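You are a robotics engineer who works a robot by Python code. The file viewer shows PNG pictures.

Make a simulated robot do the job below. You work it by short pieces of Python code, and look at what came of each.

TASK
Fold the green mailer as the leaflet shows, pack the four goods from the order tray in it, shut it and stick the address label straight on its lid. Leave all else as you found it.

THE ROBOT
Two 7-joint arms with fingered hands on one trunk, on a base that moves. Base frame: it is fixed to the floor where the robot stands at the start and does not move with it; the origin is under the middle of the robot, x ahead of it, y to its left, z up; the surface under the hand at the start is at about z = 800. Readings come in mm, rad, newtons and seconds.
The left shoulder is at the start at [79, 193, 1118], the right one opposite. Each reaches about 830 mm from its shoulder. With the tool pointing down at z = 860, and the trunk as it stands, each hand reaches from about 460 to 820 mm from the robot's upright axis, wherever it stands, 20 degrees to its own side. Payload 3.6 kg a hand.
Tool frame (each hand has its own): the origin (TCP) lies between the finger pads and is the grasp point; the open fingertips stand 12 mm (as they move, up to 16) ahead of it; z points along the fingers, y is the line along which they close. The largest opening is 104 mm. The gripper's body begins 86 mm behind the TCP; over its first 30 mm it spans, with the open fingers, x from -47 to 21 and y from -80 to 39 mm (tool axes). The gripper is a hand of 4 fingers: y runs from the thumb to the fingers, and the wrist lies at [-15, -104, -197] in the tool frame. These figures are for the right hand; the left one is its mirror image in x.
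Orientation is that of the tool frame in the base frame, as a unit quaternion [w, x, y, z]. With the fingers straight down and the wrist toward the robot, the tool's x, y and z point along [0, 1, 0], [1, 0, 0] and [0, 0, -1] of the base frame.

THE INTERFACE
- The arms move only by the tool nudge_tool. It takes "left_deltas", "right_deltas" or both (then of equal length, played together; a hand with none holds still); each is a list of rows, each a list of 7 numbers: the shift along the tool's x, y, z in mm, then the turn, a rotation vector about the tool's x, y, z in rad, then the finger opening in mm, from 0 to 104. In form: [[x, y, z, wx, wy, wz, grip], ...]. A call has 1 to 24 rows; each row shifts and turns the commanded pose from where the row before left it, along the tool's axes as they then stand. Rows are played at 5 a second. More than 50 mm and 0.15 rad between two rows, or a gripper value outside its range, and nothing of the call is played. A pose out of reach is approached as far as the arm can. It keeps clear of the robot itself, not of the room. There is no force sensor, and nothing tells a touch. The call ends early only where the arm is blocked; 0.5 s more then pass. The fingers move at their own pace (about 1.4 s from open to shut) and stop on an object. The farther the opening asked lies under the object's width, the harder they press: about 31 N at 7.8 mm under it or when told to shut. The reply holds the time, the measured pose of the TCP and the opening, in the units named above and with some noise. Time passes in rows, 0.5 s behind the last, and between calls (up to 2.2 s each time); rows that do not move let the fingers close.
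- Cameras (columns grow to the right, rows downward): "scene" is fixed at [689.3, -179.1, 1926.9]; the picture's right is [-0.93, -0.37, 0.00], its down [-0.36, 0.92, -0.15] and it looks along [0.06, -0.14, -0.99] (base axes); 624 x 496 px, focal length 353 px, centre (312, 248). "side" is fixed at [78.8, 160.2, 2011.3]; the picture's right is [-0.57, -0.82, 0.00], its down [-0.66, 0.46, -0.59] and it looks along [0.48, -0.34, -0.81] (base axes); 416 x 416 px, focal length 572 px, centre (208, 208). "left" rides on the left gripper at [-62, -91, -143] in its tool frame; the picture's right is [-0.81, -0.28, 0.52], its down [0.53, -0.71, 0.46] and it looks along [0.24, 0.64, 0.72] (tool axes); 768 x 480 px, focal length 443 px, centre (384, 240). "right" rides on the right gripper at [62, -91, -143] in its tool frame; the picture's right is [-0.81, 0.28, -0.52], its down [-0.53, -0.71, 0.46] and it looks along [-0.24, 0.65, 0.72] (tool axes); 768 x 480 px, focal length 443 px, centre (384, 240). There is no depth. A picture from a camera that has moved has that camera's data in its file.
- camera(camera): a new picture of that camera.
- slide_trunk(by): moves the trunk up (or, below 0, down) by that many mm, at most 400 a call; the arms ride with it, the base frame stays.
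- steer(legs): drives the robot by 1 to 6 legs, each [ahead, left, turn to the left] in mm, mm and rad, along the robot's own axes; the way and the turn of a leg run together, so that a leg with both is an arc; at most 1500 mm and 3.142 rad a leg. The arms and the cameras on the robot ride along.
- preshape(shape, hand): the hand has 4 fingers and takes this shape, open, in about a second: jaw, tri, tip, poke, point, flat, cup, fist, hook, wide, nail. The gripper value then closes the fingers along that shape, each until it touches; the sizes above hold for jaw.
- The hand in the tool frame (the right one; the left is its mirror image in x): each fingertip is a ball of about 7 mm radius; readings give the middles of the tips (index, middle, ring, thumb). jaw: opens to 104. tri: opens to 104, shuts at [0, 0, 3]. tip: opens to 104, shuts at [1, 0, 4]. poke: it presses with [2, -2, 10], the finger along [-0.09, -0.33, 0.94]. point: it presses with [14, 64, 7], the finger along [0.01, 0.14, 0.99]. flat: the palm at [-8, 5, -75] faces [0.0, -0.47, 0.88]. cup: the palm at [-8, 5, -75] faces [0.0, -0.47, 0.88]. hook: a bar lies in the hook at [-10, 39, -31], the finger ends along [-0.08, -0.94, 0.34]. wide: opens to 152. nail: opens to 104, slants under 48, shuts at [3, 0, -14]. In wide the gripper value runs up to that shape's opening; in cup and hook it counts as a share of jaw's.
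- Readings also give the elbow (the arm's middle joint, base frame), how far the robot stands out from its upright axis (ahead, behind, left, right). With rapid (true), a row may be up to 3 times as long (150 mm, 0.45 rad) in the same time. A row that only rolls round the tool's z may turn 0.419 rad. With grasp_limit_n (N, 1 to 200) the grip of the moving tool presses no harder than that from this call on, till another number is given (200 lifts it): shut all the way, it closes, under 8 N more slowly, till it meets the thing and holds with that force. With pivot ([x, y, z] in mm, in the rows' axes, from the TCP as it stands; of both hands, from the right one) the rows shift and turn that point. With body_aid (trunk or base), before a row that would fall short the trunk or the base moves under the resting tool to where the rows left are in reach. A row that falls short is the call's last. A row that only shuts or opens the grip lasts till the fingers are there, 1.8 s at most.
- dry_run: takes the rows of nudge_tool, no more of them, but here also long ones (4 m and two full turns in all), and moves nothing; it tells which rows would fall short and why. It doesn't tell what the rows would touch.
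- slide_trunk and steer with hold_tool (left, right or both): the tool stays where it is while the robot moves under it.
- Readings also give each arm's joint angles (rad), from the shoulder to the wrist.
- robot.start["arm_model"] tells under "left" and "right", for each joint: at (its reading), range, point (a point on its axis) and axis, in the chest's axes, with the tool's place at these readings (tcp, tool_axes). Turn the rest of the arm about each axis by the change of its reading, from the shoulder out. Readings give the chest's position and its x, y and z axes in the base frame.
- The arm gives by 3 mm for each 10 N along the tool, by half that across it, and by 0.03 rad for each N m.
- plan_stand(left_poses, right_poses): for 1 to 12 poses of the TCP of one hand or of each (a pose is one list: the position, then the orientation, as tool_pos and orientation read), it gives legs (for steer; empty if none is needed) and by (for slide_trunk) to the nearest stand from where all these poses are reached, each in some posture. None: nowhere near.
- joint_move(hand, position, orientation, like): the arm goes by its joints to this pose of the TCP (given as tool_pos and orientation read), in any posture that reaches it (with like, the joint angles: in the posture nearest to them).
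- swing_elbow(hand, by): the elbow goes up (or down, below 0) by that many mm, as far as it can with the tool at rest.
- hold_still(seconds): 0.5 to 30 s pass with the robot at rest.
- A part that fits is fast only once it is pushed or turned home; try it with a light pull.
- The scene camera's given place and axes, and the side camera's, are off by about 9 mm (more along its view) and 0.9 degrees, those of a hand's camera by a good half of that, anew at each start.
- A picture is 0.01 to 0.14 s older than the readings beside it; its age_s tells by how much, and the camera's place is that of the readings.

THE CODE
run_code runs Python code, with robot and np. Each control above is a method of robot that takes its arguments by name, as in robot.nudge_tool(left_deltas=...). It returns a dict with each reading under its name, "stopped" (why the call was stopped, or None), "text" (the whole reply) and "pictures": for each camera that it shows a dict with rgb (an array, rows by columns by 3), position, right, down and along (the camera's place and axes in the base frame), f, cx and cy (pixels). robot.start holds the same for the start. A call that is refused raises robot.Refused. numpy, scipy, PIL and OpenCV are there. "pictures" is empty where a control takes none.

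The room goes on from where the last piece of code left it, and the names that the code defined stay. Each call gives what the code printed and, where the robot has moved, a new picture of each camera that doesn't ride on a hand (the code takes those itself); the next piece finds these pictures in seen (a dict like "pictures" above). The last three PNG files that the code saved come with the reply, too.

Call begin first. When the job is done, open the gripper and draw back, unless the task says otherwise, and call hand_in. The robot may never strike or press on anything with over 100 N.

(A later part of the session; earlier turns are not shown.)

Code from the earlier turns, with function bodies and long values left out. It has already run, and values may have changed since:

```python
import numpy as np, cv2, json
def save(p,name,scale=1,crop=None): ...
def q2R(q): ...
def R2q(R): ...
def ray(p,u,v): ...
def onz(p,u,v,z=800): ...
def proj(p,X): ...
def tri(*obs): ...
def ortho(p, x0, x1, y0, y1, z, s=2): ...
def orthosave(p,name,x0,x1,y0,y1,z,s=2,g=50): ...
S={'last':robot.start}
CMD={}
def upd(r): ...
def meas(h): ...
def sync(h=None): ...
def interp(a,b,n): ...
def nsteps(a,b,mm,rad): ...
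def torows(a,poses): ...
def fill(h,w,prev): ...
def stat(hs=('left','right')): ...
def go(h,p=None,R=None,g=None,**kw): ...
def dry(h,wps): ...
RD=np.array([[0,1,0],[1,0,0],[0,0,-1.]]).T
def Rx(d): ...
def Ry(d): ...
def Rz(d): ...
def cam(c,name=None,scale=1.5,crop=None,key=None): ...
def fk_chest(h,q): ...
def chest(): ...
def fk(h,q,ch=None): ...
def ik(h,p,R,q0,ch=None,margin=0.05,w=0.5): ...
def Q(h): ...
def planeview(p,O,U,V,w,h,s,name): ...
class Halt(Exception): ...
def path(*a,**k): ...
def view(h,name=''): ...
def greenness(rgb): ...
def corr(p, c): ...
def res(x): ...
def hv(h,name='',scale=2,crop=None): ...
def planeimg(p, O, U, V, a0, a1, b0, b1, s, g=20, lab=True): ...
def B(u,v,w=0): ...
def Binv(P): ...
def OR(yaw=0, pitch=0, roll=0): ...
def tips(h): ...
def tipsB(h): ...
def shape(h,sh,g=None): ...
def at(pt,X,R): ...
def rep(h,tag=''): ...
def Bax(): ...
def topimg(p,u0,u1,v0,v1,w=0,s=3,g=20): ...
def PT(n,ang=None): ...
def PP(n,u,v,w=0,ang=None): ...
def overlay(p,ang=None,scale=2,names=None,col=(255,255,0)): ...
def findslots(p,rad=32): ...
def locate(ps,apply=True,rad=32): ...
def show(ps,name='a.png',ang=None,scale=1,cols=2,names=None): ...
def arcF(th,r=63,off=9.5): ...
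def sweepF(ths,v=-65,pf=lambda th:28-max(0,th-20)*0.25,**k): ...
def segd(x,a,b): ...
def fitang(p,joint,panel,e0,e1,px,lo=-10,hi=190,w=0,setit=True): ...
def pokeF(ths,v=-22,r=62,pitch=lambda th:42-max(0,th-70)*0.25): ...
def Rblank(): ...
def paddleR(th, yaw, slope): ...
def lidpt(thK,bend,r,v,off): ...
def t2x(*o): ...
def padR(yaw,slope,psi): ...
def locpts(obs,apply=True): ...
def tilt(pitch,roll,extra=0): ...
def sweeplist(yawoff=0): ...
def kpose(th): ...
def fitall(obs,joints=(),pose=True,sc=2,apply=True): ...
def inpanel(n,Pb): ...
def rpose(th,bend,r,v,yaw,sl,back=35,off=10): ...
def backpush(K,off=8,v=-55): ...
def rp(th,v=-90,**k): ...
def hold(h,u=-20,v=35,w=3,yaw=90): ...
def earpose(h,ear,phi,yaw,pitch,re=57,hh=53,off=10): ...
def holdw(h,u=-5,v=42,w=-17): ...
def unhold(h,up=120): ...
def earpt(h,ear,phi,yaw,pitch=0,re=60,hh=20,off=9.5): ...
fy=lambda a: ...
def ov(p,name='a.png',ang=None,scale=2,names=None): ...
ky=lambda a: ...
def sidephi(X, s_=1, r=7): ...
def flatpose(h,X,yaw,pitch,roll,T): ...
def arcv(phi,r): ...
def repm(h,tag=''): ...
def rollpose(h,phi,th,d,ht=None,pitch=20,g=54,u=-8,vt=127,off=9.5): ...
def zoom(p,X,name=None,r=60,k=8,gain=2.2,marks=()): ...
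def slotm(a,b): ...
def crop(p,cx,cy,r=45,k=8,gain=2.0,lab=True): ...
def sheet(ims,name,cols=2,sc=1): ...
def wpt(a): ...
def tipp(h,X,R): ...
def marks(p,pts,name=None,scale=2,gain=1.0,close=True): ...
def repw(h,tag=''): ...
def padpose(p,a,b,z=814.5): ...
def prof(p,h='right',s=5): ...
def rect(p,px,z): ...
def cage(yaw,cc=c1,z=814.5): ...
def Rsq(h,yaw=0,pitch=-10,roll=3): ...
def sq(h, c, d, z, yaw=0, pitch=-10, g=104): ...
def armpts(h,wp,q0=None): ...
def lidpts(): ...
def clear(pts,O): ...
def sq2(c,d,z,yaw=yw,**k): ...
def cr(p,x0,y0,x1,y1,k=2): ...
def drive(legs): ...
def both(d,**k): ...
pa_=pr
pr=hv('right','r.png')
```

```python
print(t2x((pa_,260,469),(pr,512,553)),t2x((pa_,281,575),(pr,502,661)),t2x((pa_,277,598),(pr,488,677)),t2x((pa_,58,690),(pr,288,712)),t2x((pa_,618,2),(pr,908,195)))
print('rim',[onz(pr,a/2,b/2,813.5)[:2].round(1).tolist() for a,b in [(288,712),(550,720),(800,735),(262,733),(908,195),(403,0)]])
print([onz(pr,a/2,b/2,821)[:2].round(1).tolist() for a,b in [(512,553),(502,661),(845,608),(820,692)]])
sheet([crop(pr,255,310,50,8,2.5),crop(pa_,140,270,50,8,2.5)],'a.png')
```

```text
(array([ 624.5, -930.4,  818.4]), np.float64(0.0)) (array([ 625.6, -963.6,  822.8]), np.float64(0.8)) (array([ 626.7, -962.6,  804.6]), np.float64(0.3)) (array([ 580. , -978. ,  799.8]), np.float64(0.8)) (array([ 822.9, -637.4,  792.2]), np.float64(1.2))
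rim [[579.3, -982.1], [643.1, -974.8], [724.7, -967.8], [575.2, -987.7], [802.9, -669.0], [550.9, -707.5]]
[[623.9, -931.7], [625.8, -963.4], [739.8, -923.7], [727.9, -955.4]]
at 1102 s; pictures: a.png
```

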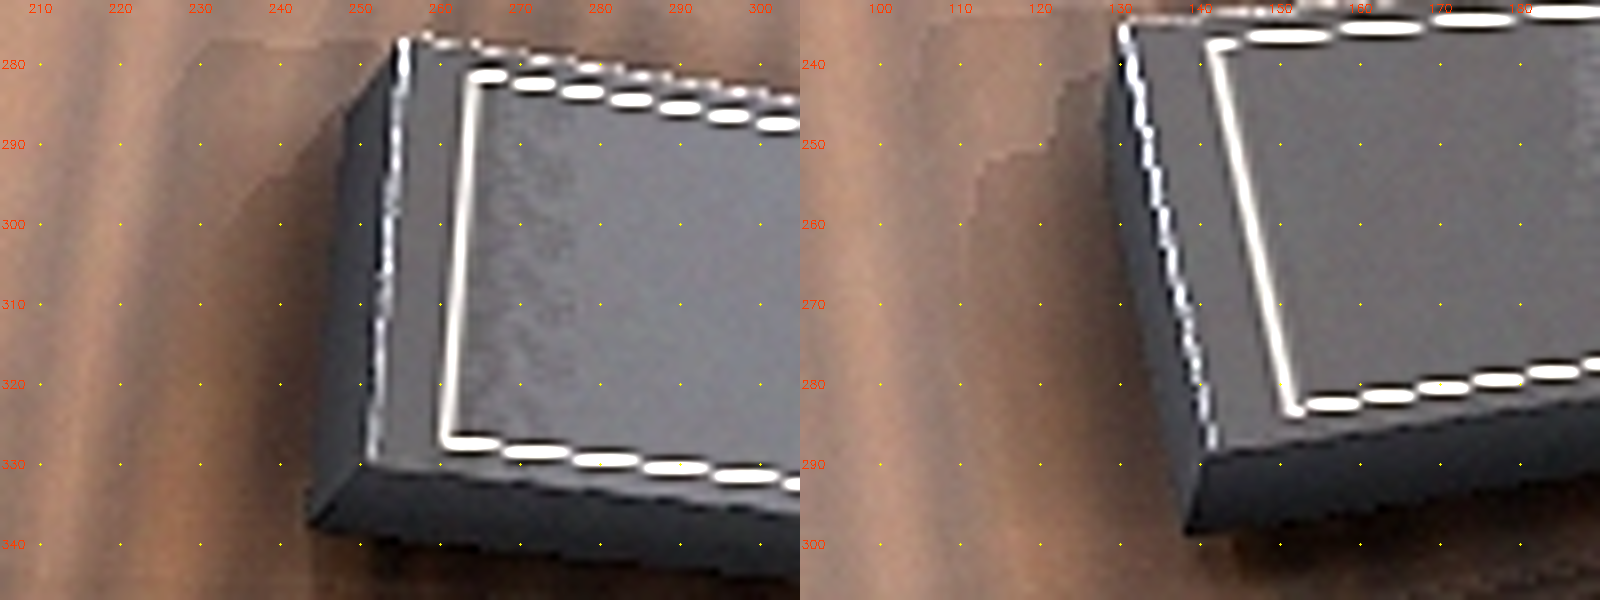

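```python
Rp=Rz(93.7)@Rx(2)@RD
yd=Rp[:,1]*[1,1,0]
pcen=np.array([713,-941.3,0])
go('right',g=52,quiet=True,grasp_limit_n=14)
print(S['last']['right_fingertips'])
TH=np.array(S['last']['right_fingertips'][3])
def thw(off,z): return (at(TH,pcen+[-3,0,0]+yd*off+[0,0,z],Rp),Rp,None)
dry('right',[thw(-27,870),thw(-27,821),thw(0,817)])
path(Rr=[thw(-27,880)],quiet=True); path(Rr=[thw(-27,835)],mm=15,quiet=True); repw('right')
pr=hv('right','r.png')
```

```text
[[6.2, 32.6, 4.1], [-11.0, 33.1, 4.7], [-28.2, 34.3, -0.3], [0.4, -31.0, 3.1]]
right hand would fall short: row 1, 2, 3 (row 1: the arm is stretched; short by 35.0 mm and 0.192 rad; the last pose is in reach with the trunk moved by -100.0 mm; with body_aid the robot looks for a place from which the rows are in reach)
right fingertips at the last pose, as now bent (base frame): [[699.0, -879.0, 817.0], [716.0, -877.0, 816.0], [733.0, -875.0, 820.0], [709.0, -942.0, 818.0]]
right hand would fall short: row 3, 4 (row 3: the arm is stretched; short by 15.0 mm and 0.087 rad; no clear posture reaches the last pose from here; it does with the base 100.0 mm ahead and 0.0 to the left; it does with the tool turned by [0.035, -0.524, 0.0] rad about the base axes; with body_aid the robot looks for a place from which the rows are in reach)
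right fingertips at the last pose, as now bent (base frame): [[701.0, -906.0, 880.0], [718.0, -904.0, 879.0], [735.0, -902.0, 883.0], [711.0, -969.0, 881.0]]
Traceback (most recent call last):
  File "code200", line 9, in <module>
    path(Rr=[thw(-27,880)],quiet=True); path(Rr=[thw(-27,835)],mm=15,quiet=True); repw('right')
    ~~~~^^^^^^^^^^^^^^^^^^^^^^^^^^^^^^
  File "code10", line 8, in path
    with contextlib.redirect_stdout(buf): return _old(*a,**k)
                                                 ~~~~^^^^^^^^
Halt: dry run falls short (chunk at row 0 of 4)
at 1103 s; pictures: scene, side
```

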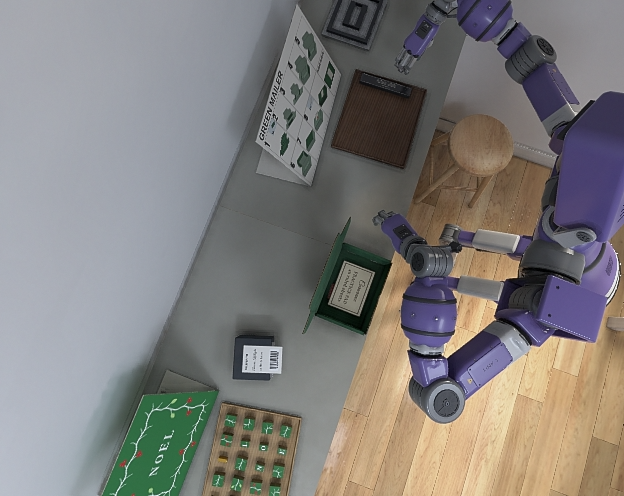

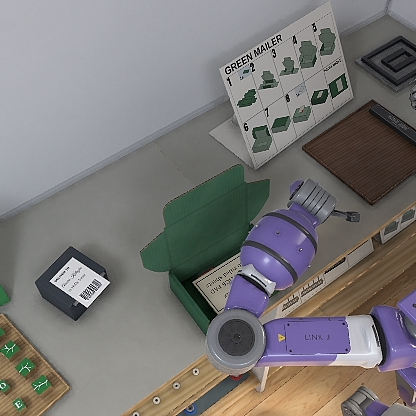

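```python
go('right',[610,-960,905],Rz(80)@RD,quiet=True)
drive([[50,0,0]]); sync()
dry('right',[thw(-27,870),thw(-27,821),thw(0,817)])
pr=hv('right','r.png')
```

```text
base [ 155.8   -547.8      0.017] stopped None
every row is in reach
right fingertips at the last pose, as now bent (base frame): [[701.0, -877.0, 816.0], [718.0, -876.0, 816.0], [735.0, -874.0, 819.0], [711.0, -944.0, 817.0]]
at 1106 s; pictures: scene, side, r.png
```

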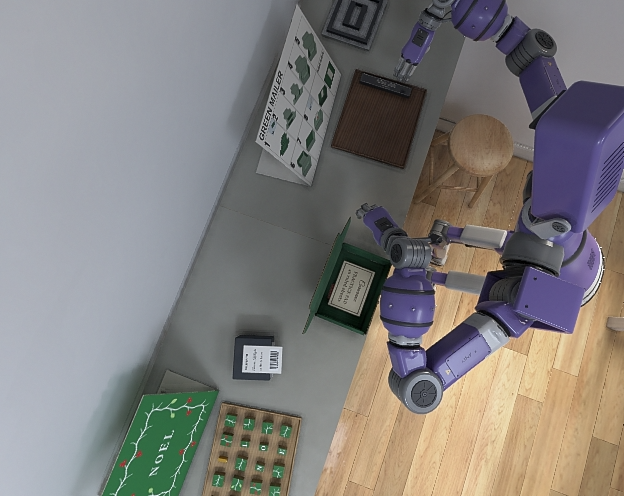

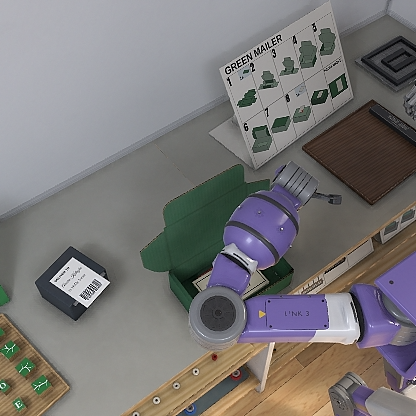

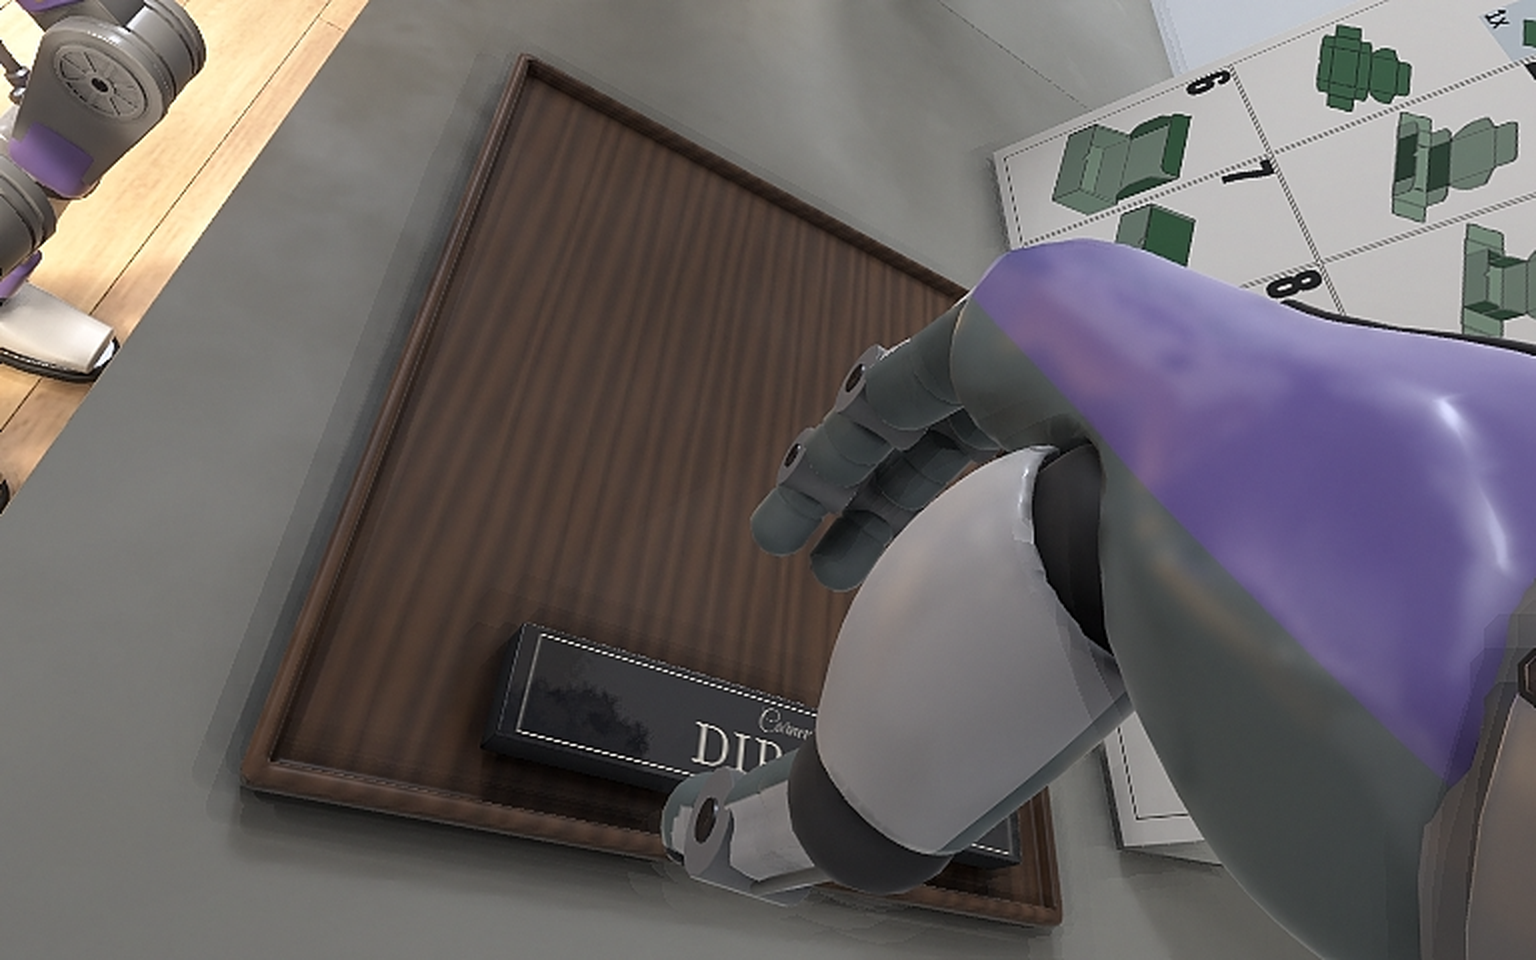

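```python
E=[onz(pr,a/2,b/2,822.5)[:2] for a,b in [(524,623),(497,732),(1020,845)]]; print(np.round(E,1))
print('tray',[onz(pr,a/2,b/2,813.5)[:2].round(1).tolist() for a,b in [(523,53),(243,773),(1064,913)]], 'leaflet',onz(pr,995/2,152/2,800),onz(pr,1118/2,848/2,800))
l=(E[2]-E[1]); L_=np.linalg.norm(l); l/=L_; a_=np.degrees(np.arctan2(l[1],l[0])); print(L_,a_)
pcen=np.r_[(E[0]+E[2])/2,0]; print(pcen)
Rp=Rz(90+a_)@Rx(2)@RD; yd=Rp[:,1]*[1,1,0]
path(Rr=[thw(-26,880)],quiet=True); path(Rr=[thw(-26,832)],mm=15,quiet=True); repw('right')
pr=hv('right','r.png')
```

```text
[[ 625.  -931.7]
 [ 627.3 -961.9]
 [ 805.  -945.1]]
tray [[551.9, -692.1], [577.3, -985.0], [833.1, -959.2]] leaflet [ 825.213 -494.262  800.   ] [ 879.216 -924.309  800.   ]
178.57072180679268 5.395303712545249
[ 715.012 -938.397    0.   ]
 r p [ 712.5 -932.7  833.9] err [ 0.5  0.7 -1.2] [ 0.002 -0.001 -0.004] tips [[703.4, -900.1, 829.8], [719.5, -899.4, 830.2], [737.5, -896.0, 833.3], [715.2, -965.7, 830.9]] w 52.0
at 1109 s; pictures: scene, side, r.png
```

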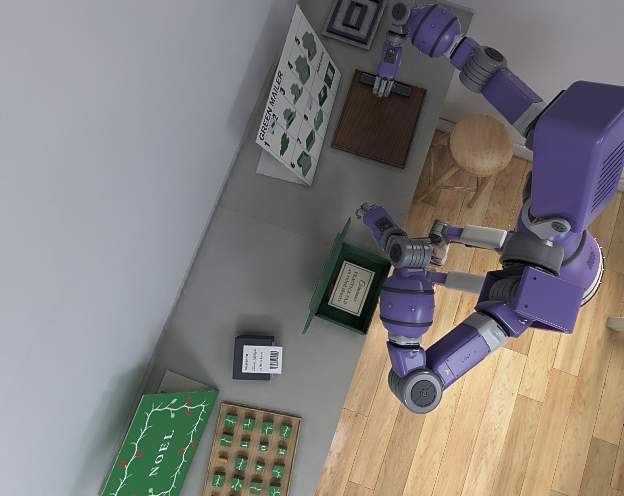

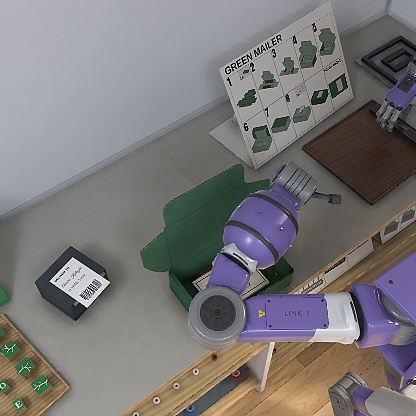

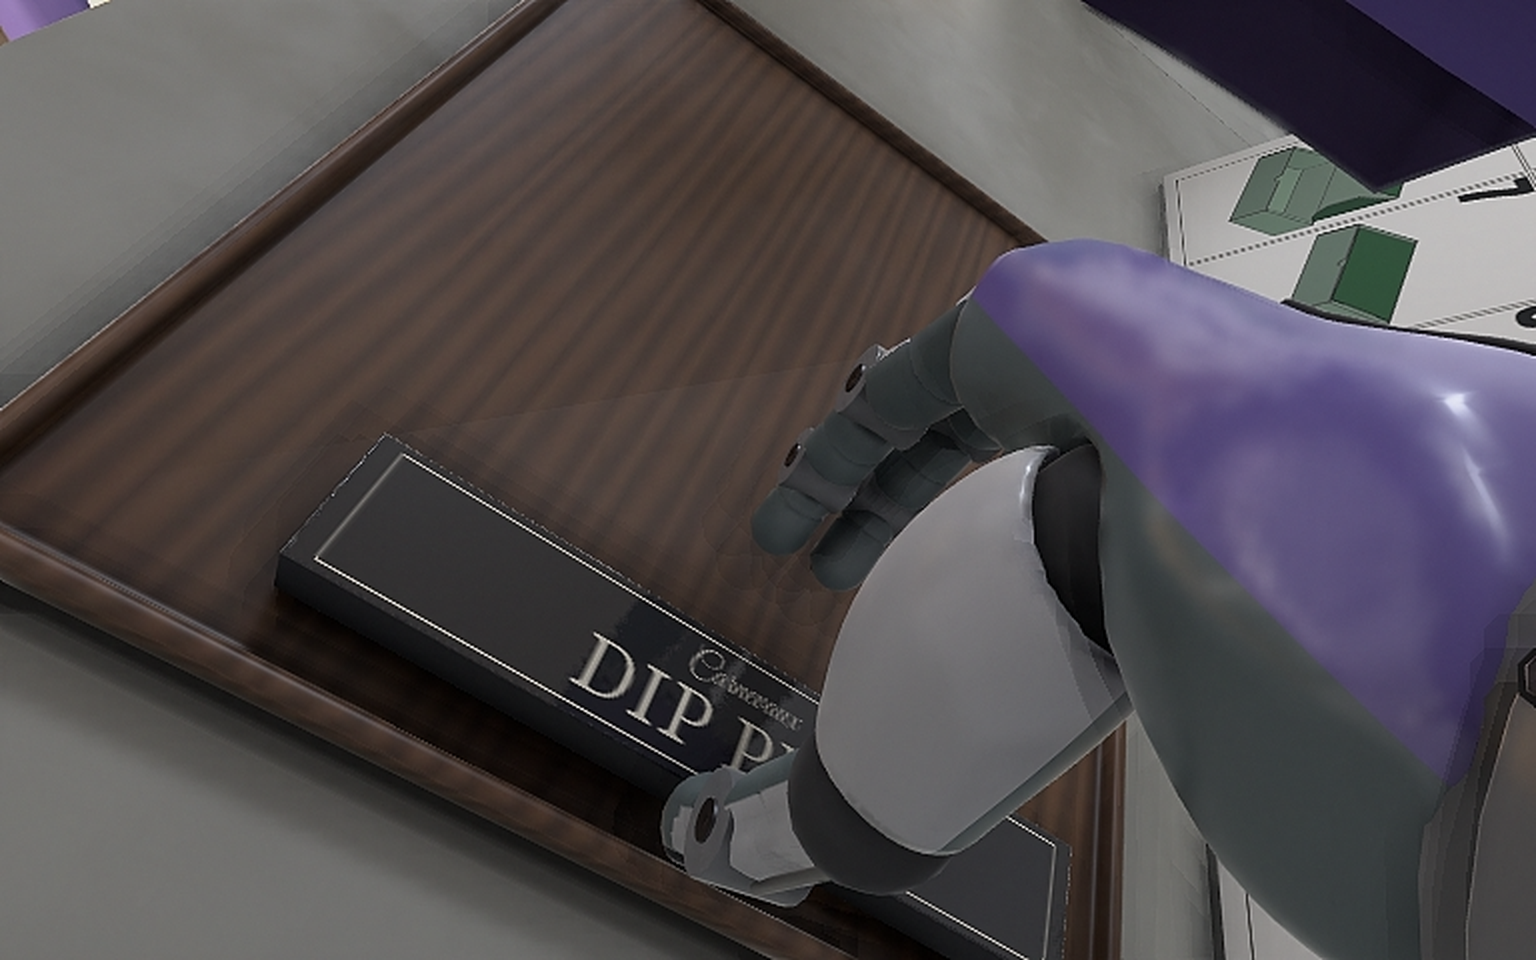

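```python
print([onz(pr,a/2,b/2,822.5)[:2].round(1).tolist() for a,b in [(386,434),(282,551),(660,765),(1072,849)]],[onz(pr,a/2,b/2,813.5)[:2].round(1).tolist() for a,b in [(0,522),(640,842)]])
path(Rr=[thw(-26,822)],mm=3,quiet=True); repw('right')
path(Rr=[thw(-21,821.5),thw(-17,819),thw(-10,816.5)],mm=2,quiet=True); repw('right')
pr=hv('right','r.png')
```

```text
[[624.2, -932.5], [626.0, -963.0], [703.3, -958.2], [801.3, -921.0]] [[589.5, -980.4], [708.8, -969.2]]
 r p [ 713.2 -933.3  825.6] err [1.2 0.1 0.5] [ 0.002 -0.001 -0.002] tips [[704.0, -900.7, 821.5], [720.2, -900.0, 821.9], [738.1, -896.6, 825.0], [715.9, -966.3, 822.6]] w 52.0
 r p [ 711.9 -916.4  819.1] err [ 1.4  1.  -0.5] [-0.     0.001 -0.   ] tips [[702.6, -883.8, 814.9], [718.8, -883.1, 815.3], [736.7, -879.6, 818.4], [714.7, -949.4, 816.1]] w 52.2
at 1112 s; pictures: scene, side, r.png
```

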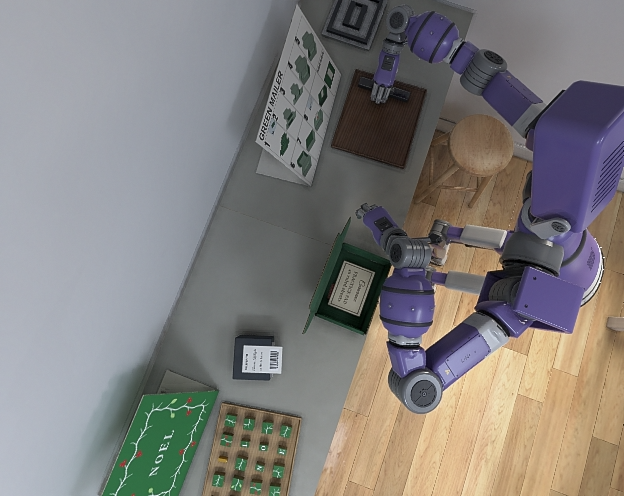

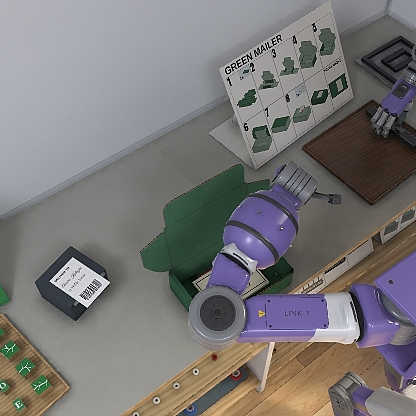

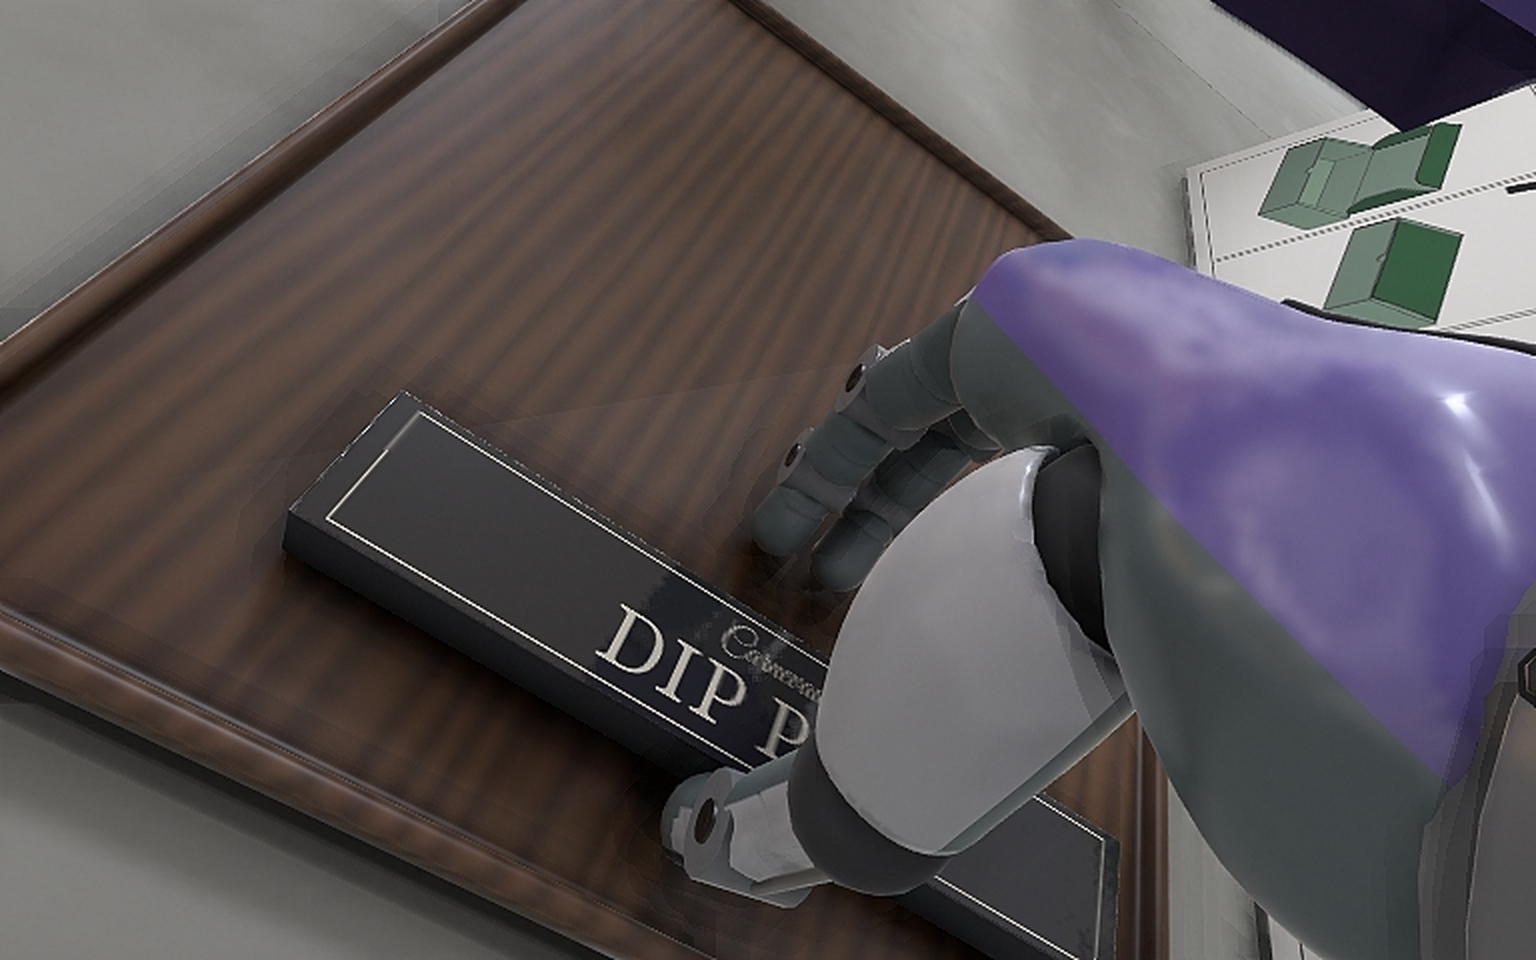

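```python
go('right',g=15,quiet=True,grasp_limit_n=14); repw('right')
go('right',CMD['right'][0]+[0,0,20],mm=4,quiet=True); repw('right')
pr=hv('right','r.png')
```

```text
r p [ 711.9 -916.5  819.1] err [ 1.4  0.9 -0.5] [-0.     0.001 -0.   ] tips [[704.0, -897.2, 815.3], [720.5, -896.2, 814.9], [738.0, -895.9, 818.1], [712.8, -938.6, 815.8]] w 26.5
 r p [ 711.2 -915.9  839.2] err [ 0.7  1.5 -0.4] [ 0.002 -0.001 -0.002] tips [[702.5, -897.4, 835.4], [719.8, -895.6, 835.1], [737.3, -895.3, 838.3], [713.0, -937.8, 835.9]] w 24.8
at 1115 s; pictures: scene, side, r.png
```

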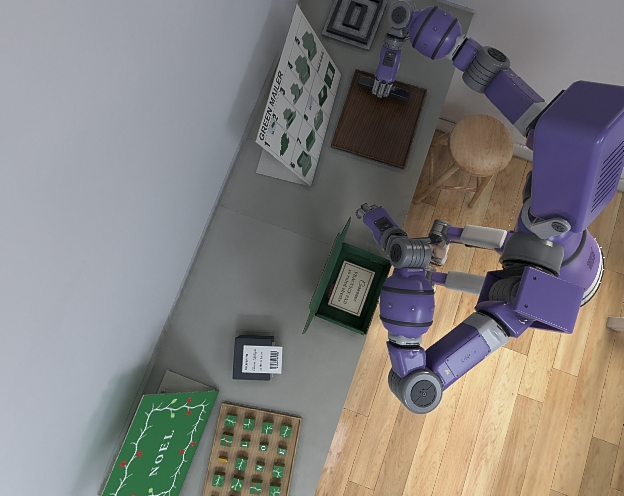

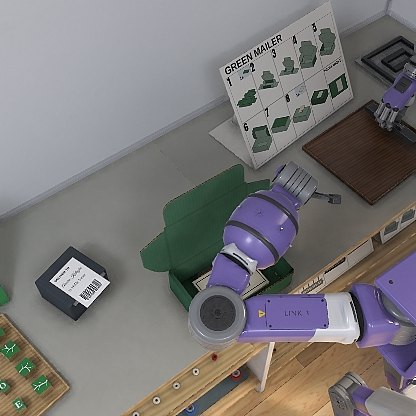

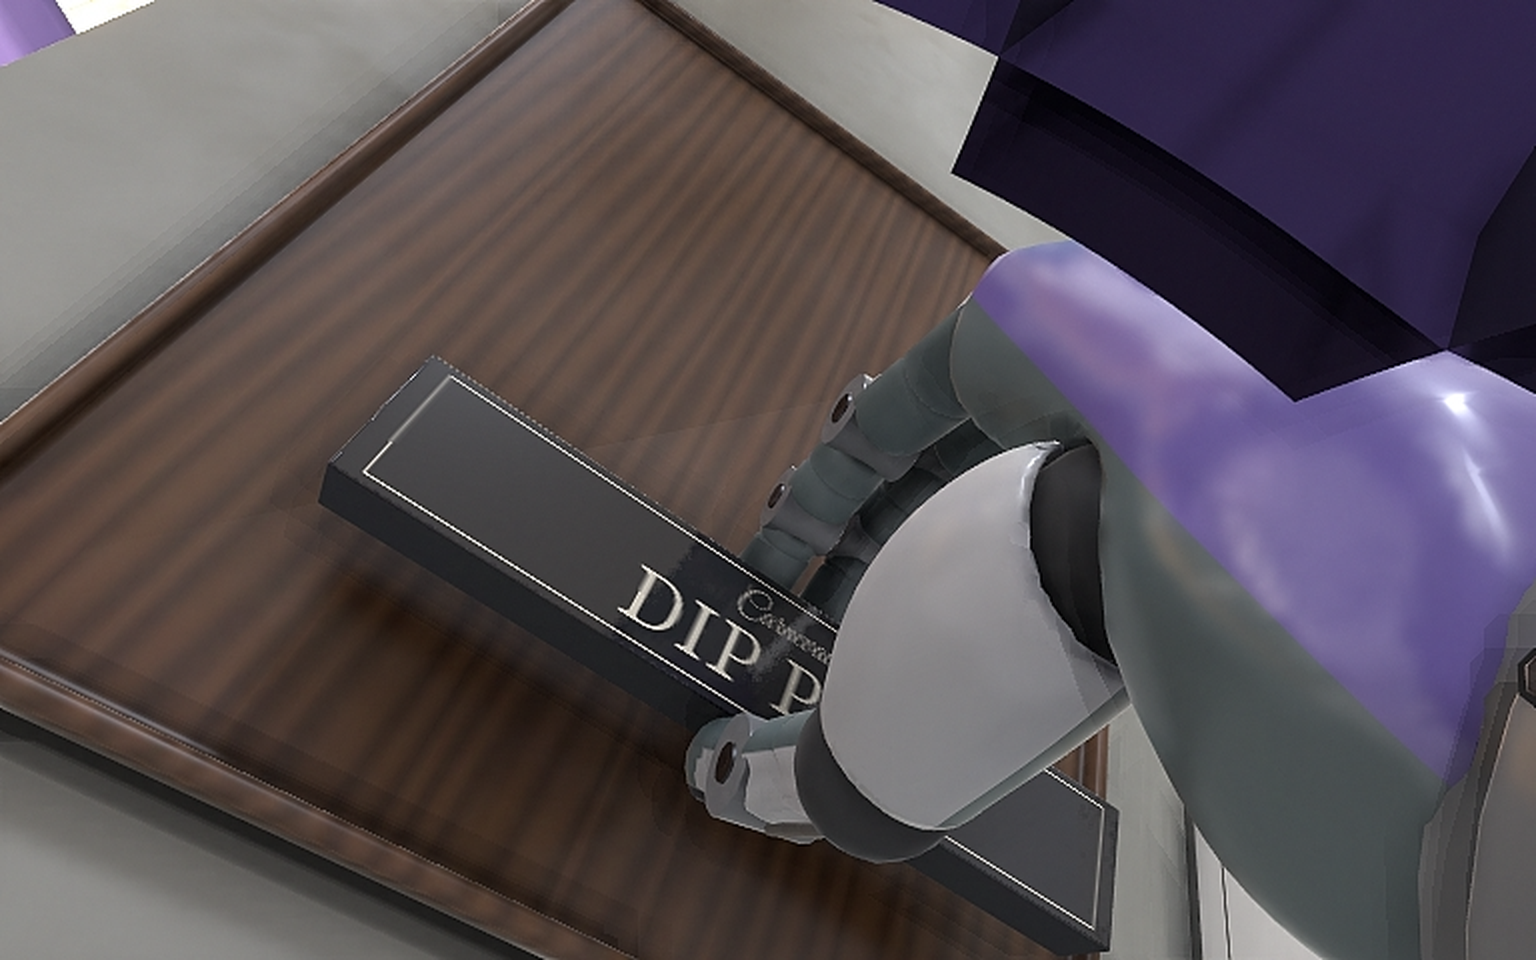

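```python
path(Rr=[(np.array([680,-930,860.]),Rz(70)@Rx(2)@RD,None),(np.array([620,-960,900.]),Rz(20)@Rx(2)@RD,None)],mm=15,rad=0.08,quiet=True); repw('right')
Rl=Rsq('left',4.5,-15); MT=np.array(S['last']['left_fingertips'][1]); print(MT)
def lw(x,y,z): return (at(MT,[x,y,z],Rl),Rl,None)
q=None
for wp in [(np.array([600,-560,960.]),Rl),lw(668,-715,900),lw(668,-715,815)]:
    q,pts,e=armpts('left',wp,q); print(q.round(2),clear(pts,lidpts()+[5,-8,0]),round(e,1))
path(L=[(np.array([600,-560,960.]),Rl,None),lw(668,-712,880)],quiet=True); path(L=[lw(668,-712,830)],mm=15,quiet=True); repw('left')
pl=hv('left','l.png')
```

```text
r p [ 622.2 -960.5  900.2] err [ 2.2 -0.5  0.2] [ 0.    -0.003 -0.001] tips [[637.9, -947.4, 896.4], [644.0, -963.7, 896.1], [648.7, -980.4, 899.0], [601.5, -967.8, 896.8]] w 25.3
[11.3 47.3  4.7]
[ 2.1   0.44 -1.39  1.77  1.71 -1.37 -0.16] [168. 139. 180.] 0.0
[ 2.06  0.04 -1.45  1.26  1.64 -1.31 -0.3 ] [149. 142. 239.] 0.0
[ 1.92  0.03 -1.54  1.22  1.56 -1.18 -0.35] [148. 115. 209.] 0.0
 l p [ 656.3 -668.8  846.5] err [ 2.2 -0.3 -0.9] [ 0.001  0.    -0.003] tips [[652.4, -713.5, 830.9], [670.0, -712.3, 829.1], [687.1, -713.5, 831.2], [653.1, -621.5, 856.4]] w 79.7
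at 1123 s; pictures: scene, side, l.png
```

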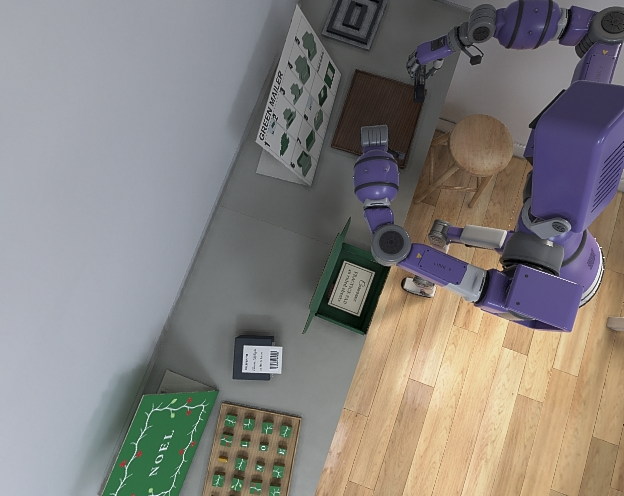

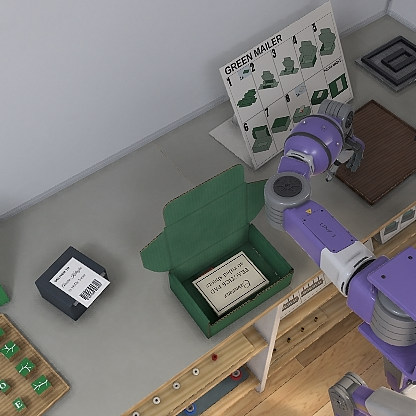

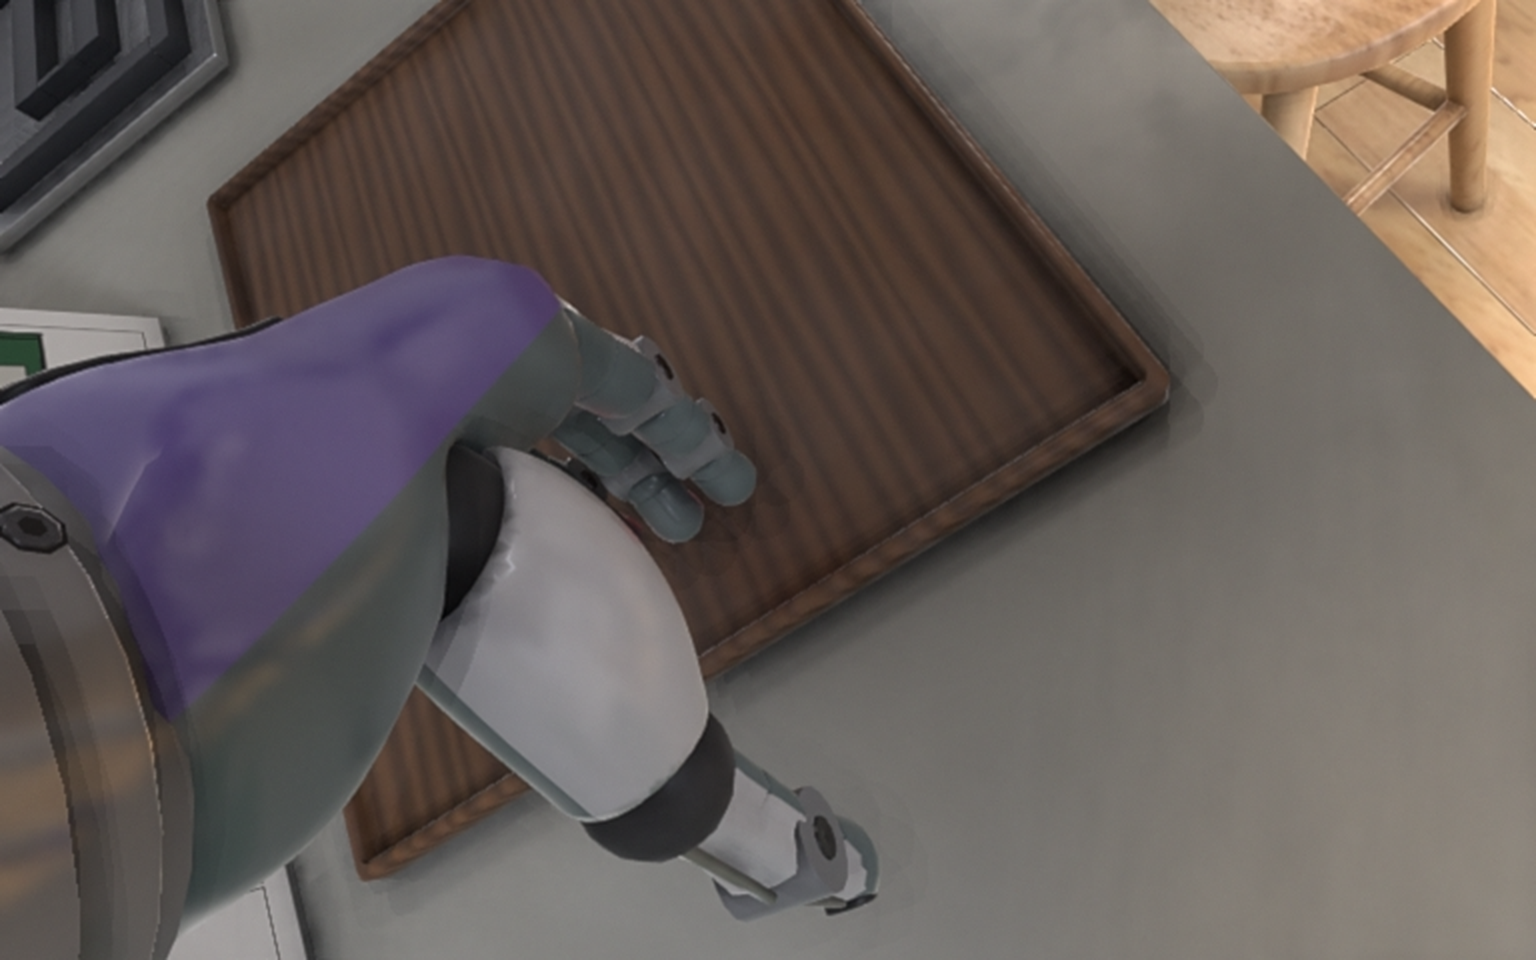

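```python
A_,B_=onz(pl,1140/2,377/2,813.5),onz(pl,365/2,862/2,813.5); print(A_,B_)
yr=np.interp(670,[A_[0],B_[0]],[A_[1],B_[1]]); print(yr)
path(L=[lw(668,yr-14,815.2)],mm=4,quiet=True); repw('left')
path(L=[lw(668,yr-7+17,815.2)],mm=2,quiet=True); repw('left')
path(L=[lw(668,yr-7+12,815.5),lw(668,yr-7+12,880)],mm=8,quiet=True)
pl=hv('left','l.png')
path(L=[(np.array([600,-560,960.]),Rl,None),(np.array([540,-400,985.]),Rz(-40)@RD,None)],quiet=True)
ps=robot.camera(camera='scene')['pictures']['scene']; p0=robot.start['pictures']['scene']
sheet([crop(p0,378,120,60,6,1.6),crop(ps,378,120,60,6,1.6)],'a.png')
```

```text
[ 554.987 -694.73   813.5  ] [ 801.101 -671.778  813.5  ]
-684.0042440213381
 l p [ 654.8 -652.7  832.8] err [0.7 1.8 0.2] [ 0.001  0.    -0.003] tips [[650.9, -697.4, 817.2], [668.5, -696.2, 815.4], [685.6, -697.4, 817.5], [651.6, -605.4, 842.7]] w 79.7
 l p [ 654.5 -632.7  832.9] err [ 0.4 -2.2  0.3] [-0.007 -0.004 -0.003] tips [[651.0, -677.0, 818.3], [667.7, -677.1, 816.4], [685.3, -677.5, 818.1], [651.3, -585.4, 842.4]] w 79.4
at 1132 s; pictures: scene, side, l.png, a.png
```

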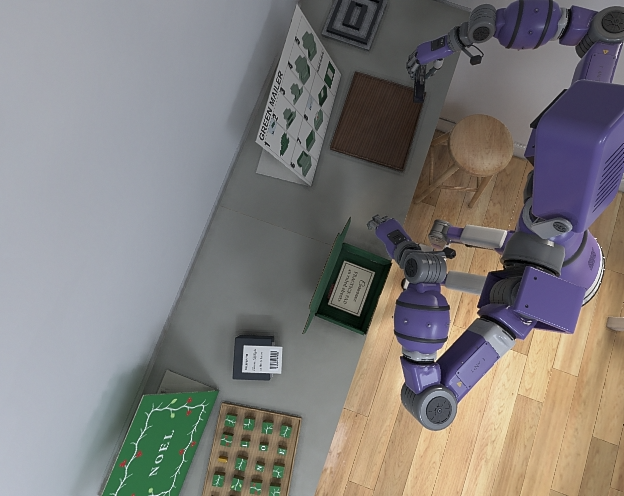

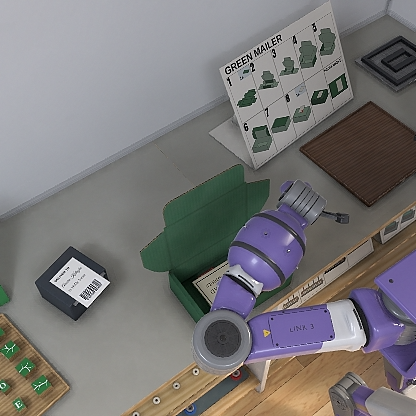

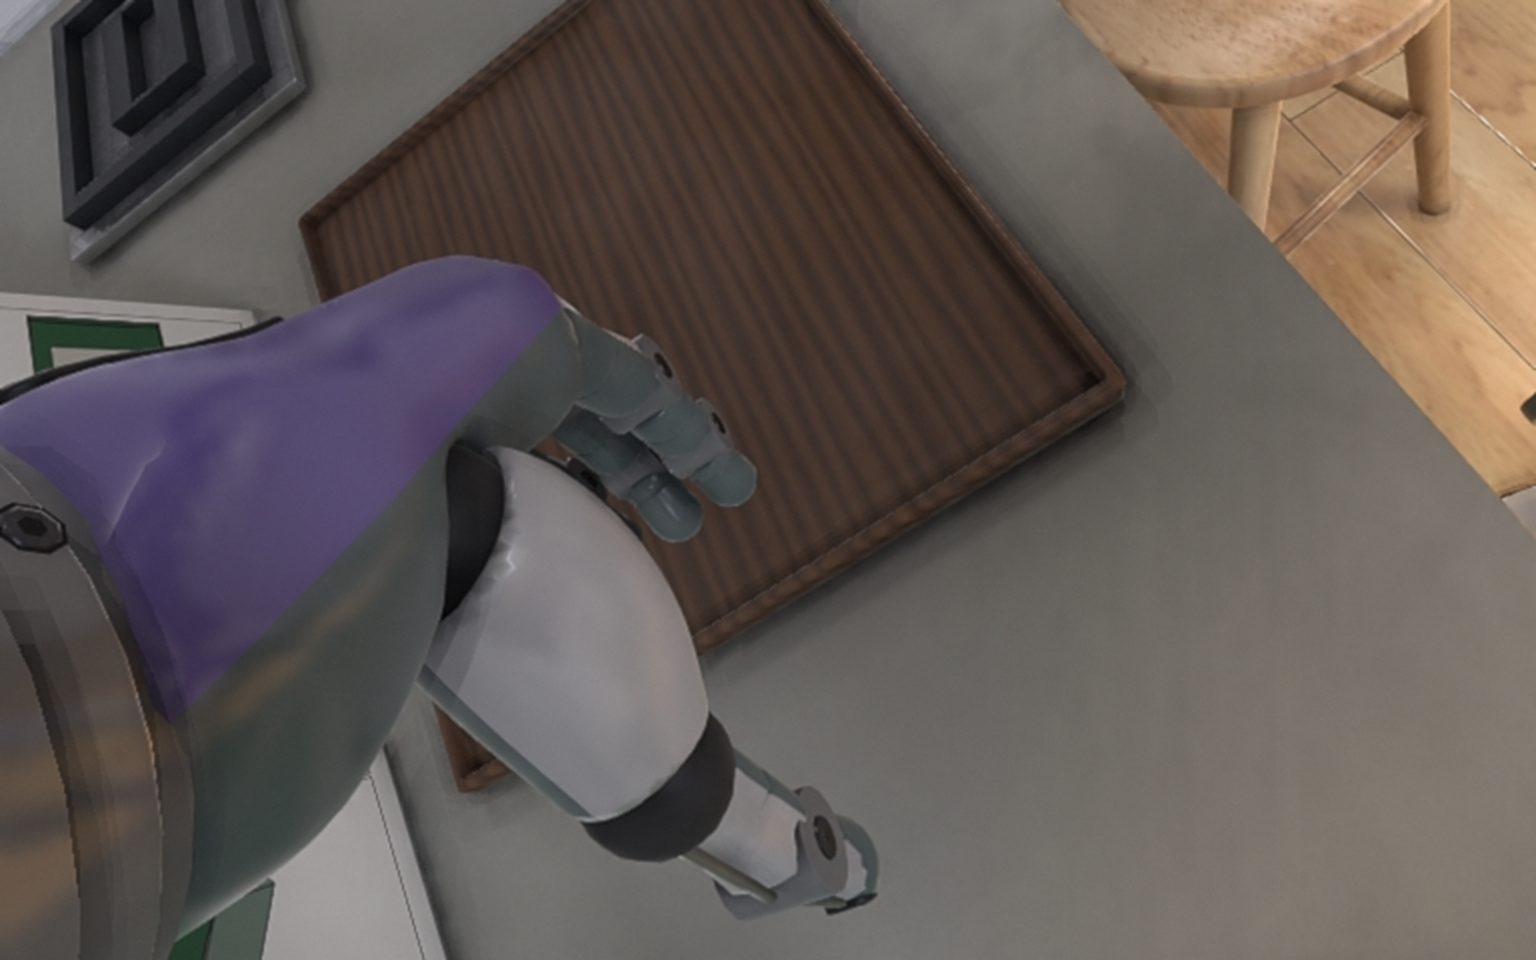

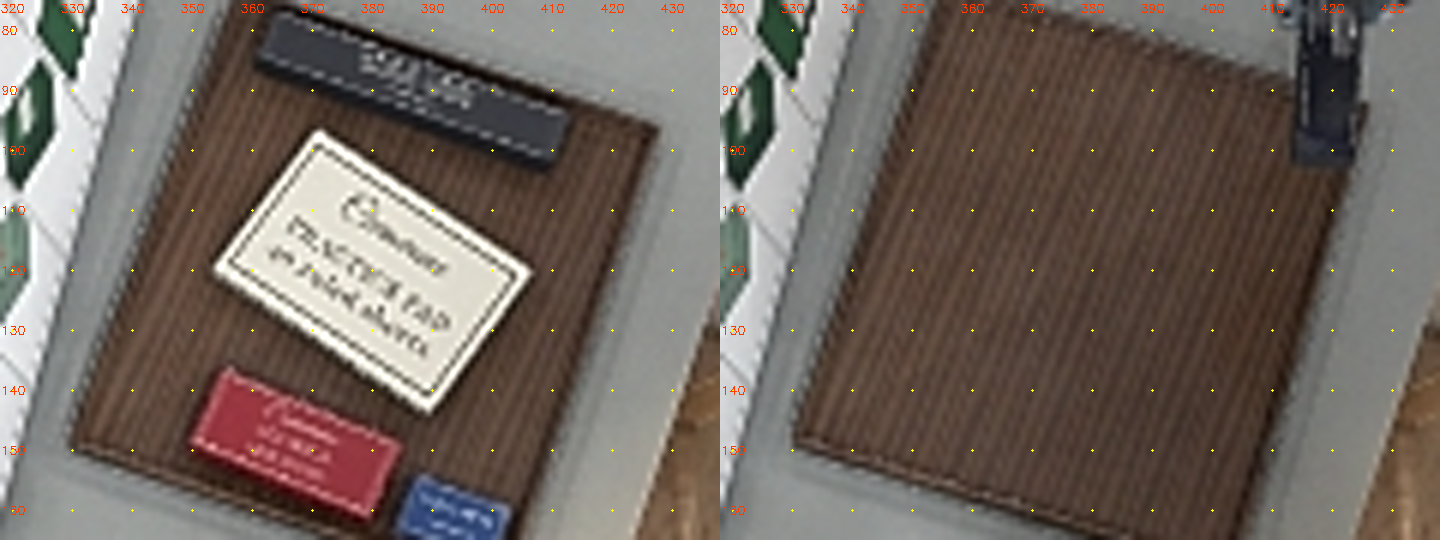

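```python
go('right',[740,-860,905],Rz(10)@Rx(2)@RD,mm=20,quiet=True)
drive([[-186,0,-0.015],[0,300,0]]); sync(); stat()
go('left',[450,20,1000],Rz(-50)@RD,quiet=True)
pl=hv('left',''); ov(pl,'l.png',names=['base','F','K','SL','SR','DL','DR','lid','T','wL','wR'])
```

```text
base [ -34.6   -244.9     -0.003] stopped None
left pos [ 356.5 -107.3  984.7] err [0. 0. 0.] rot err [0. 0. 0.] w 79.2 jaw elbow [173.4, 230.6, 1137.9] q [2.122, 1.25, -1.34, 2.494, 1.417, -1.162, 0.592]
right pos [ 548.3 -570.3  903.5] err [0. 0. 0.] rot err [0. 0. 0.] w 25.5 jaw elbow [179.4, -704.9, 1038.6] q [1.408, 1.082, -0.716, 1.705, 1.129, -1.185, 0.316]
at 1141 s; pictures: scene, side, l.png
```

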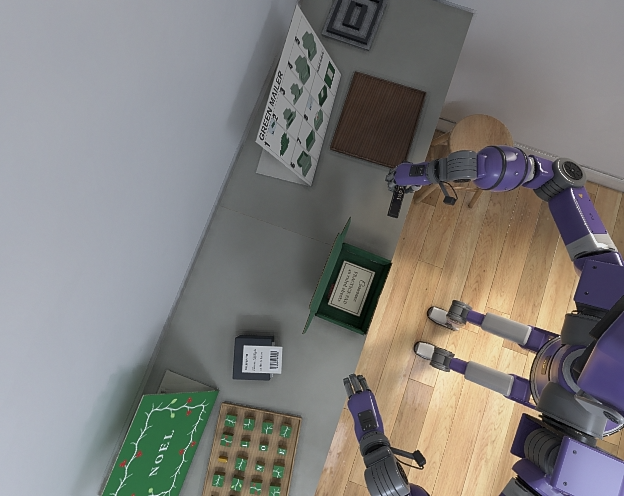

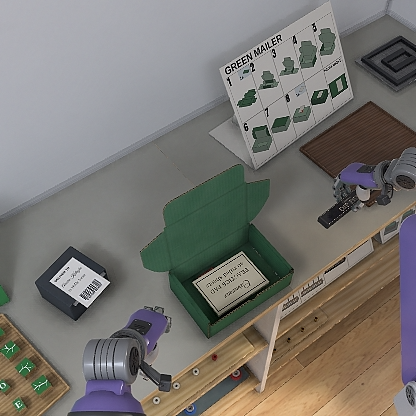

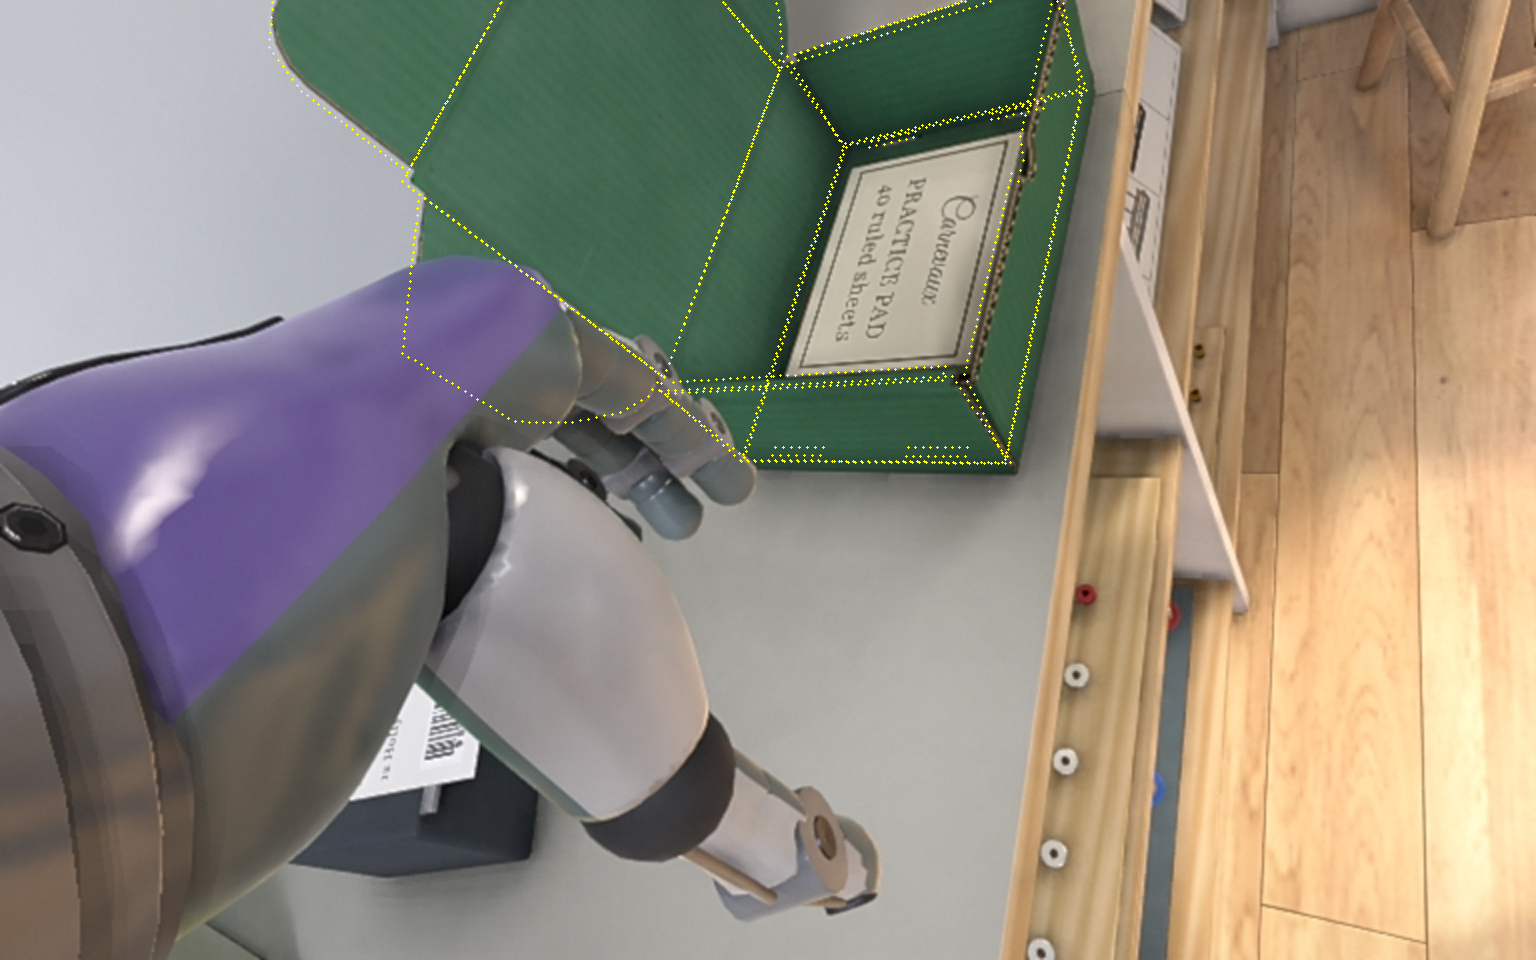

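```python
Rq=OR(6,0,2)
path(Rr=[(np.array([560,-560,925.]),Rq,None),(B(0,3,122),Rq,None)],mm=20,quiet=True)
go('right',B(0,3,95),mm=10,quiet=True); rep('right')
pl=hv('left','l.png'); pr=hv('right',''); ov(pr,'r.png',names=['base','F','K','SL','SR','DL','DR'])
```

```text
r err [0.1 1.7 0.8] [0.002 0.001 0.006] idx [18.  13.1 92.8] thumb [-21.9   3.1  93.5] w 25.4
at 1146 s; pictures: scene, side, l.png, r.png
```

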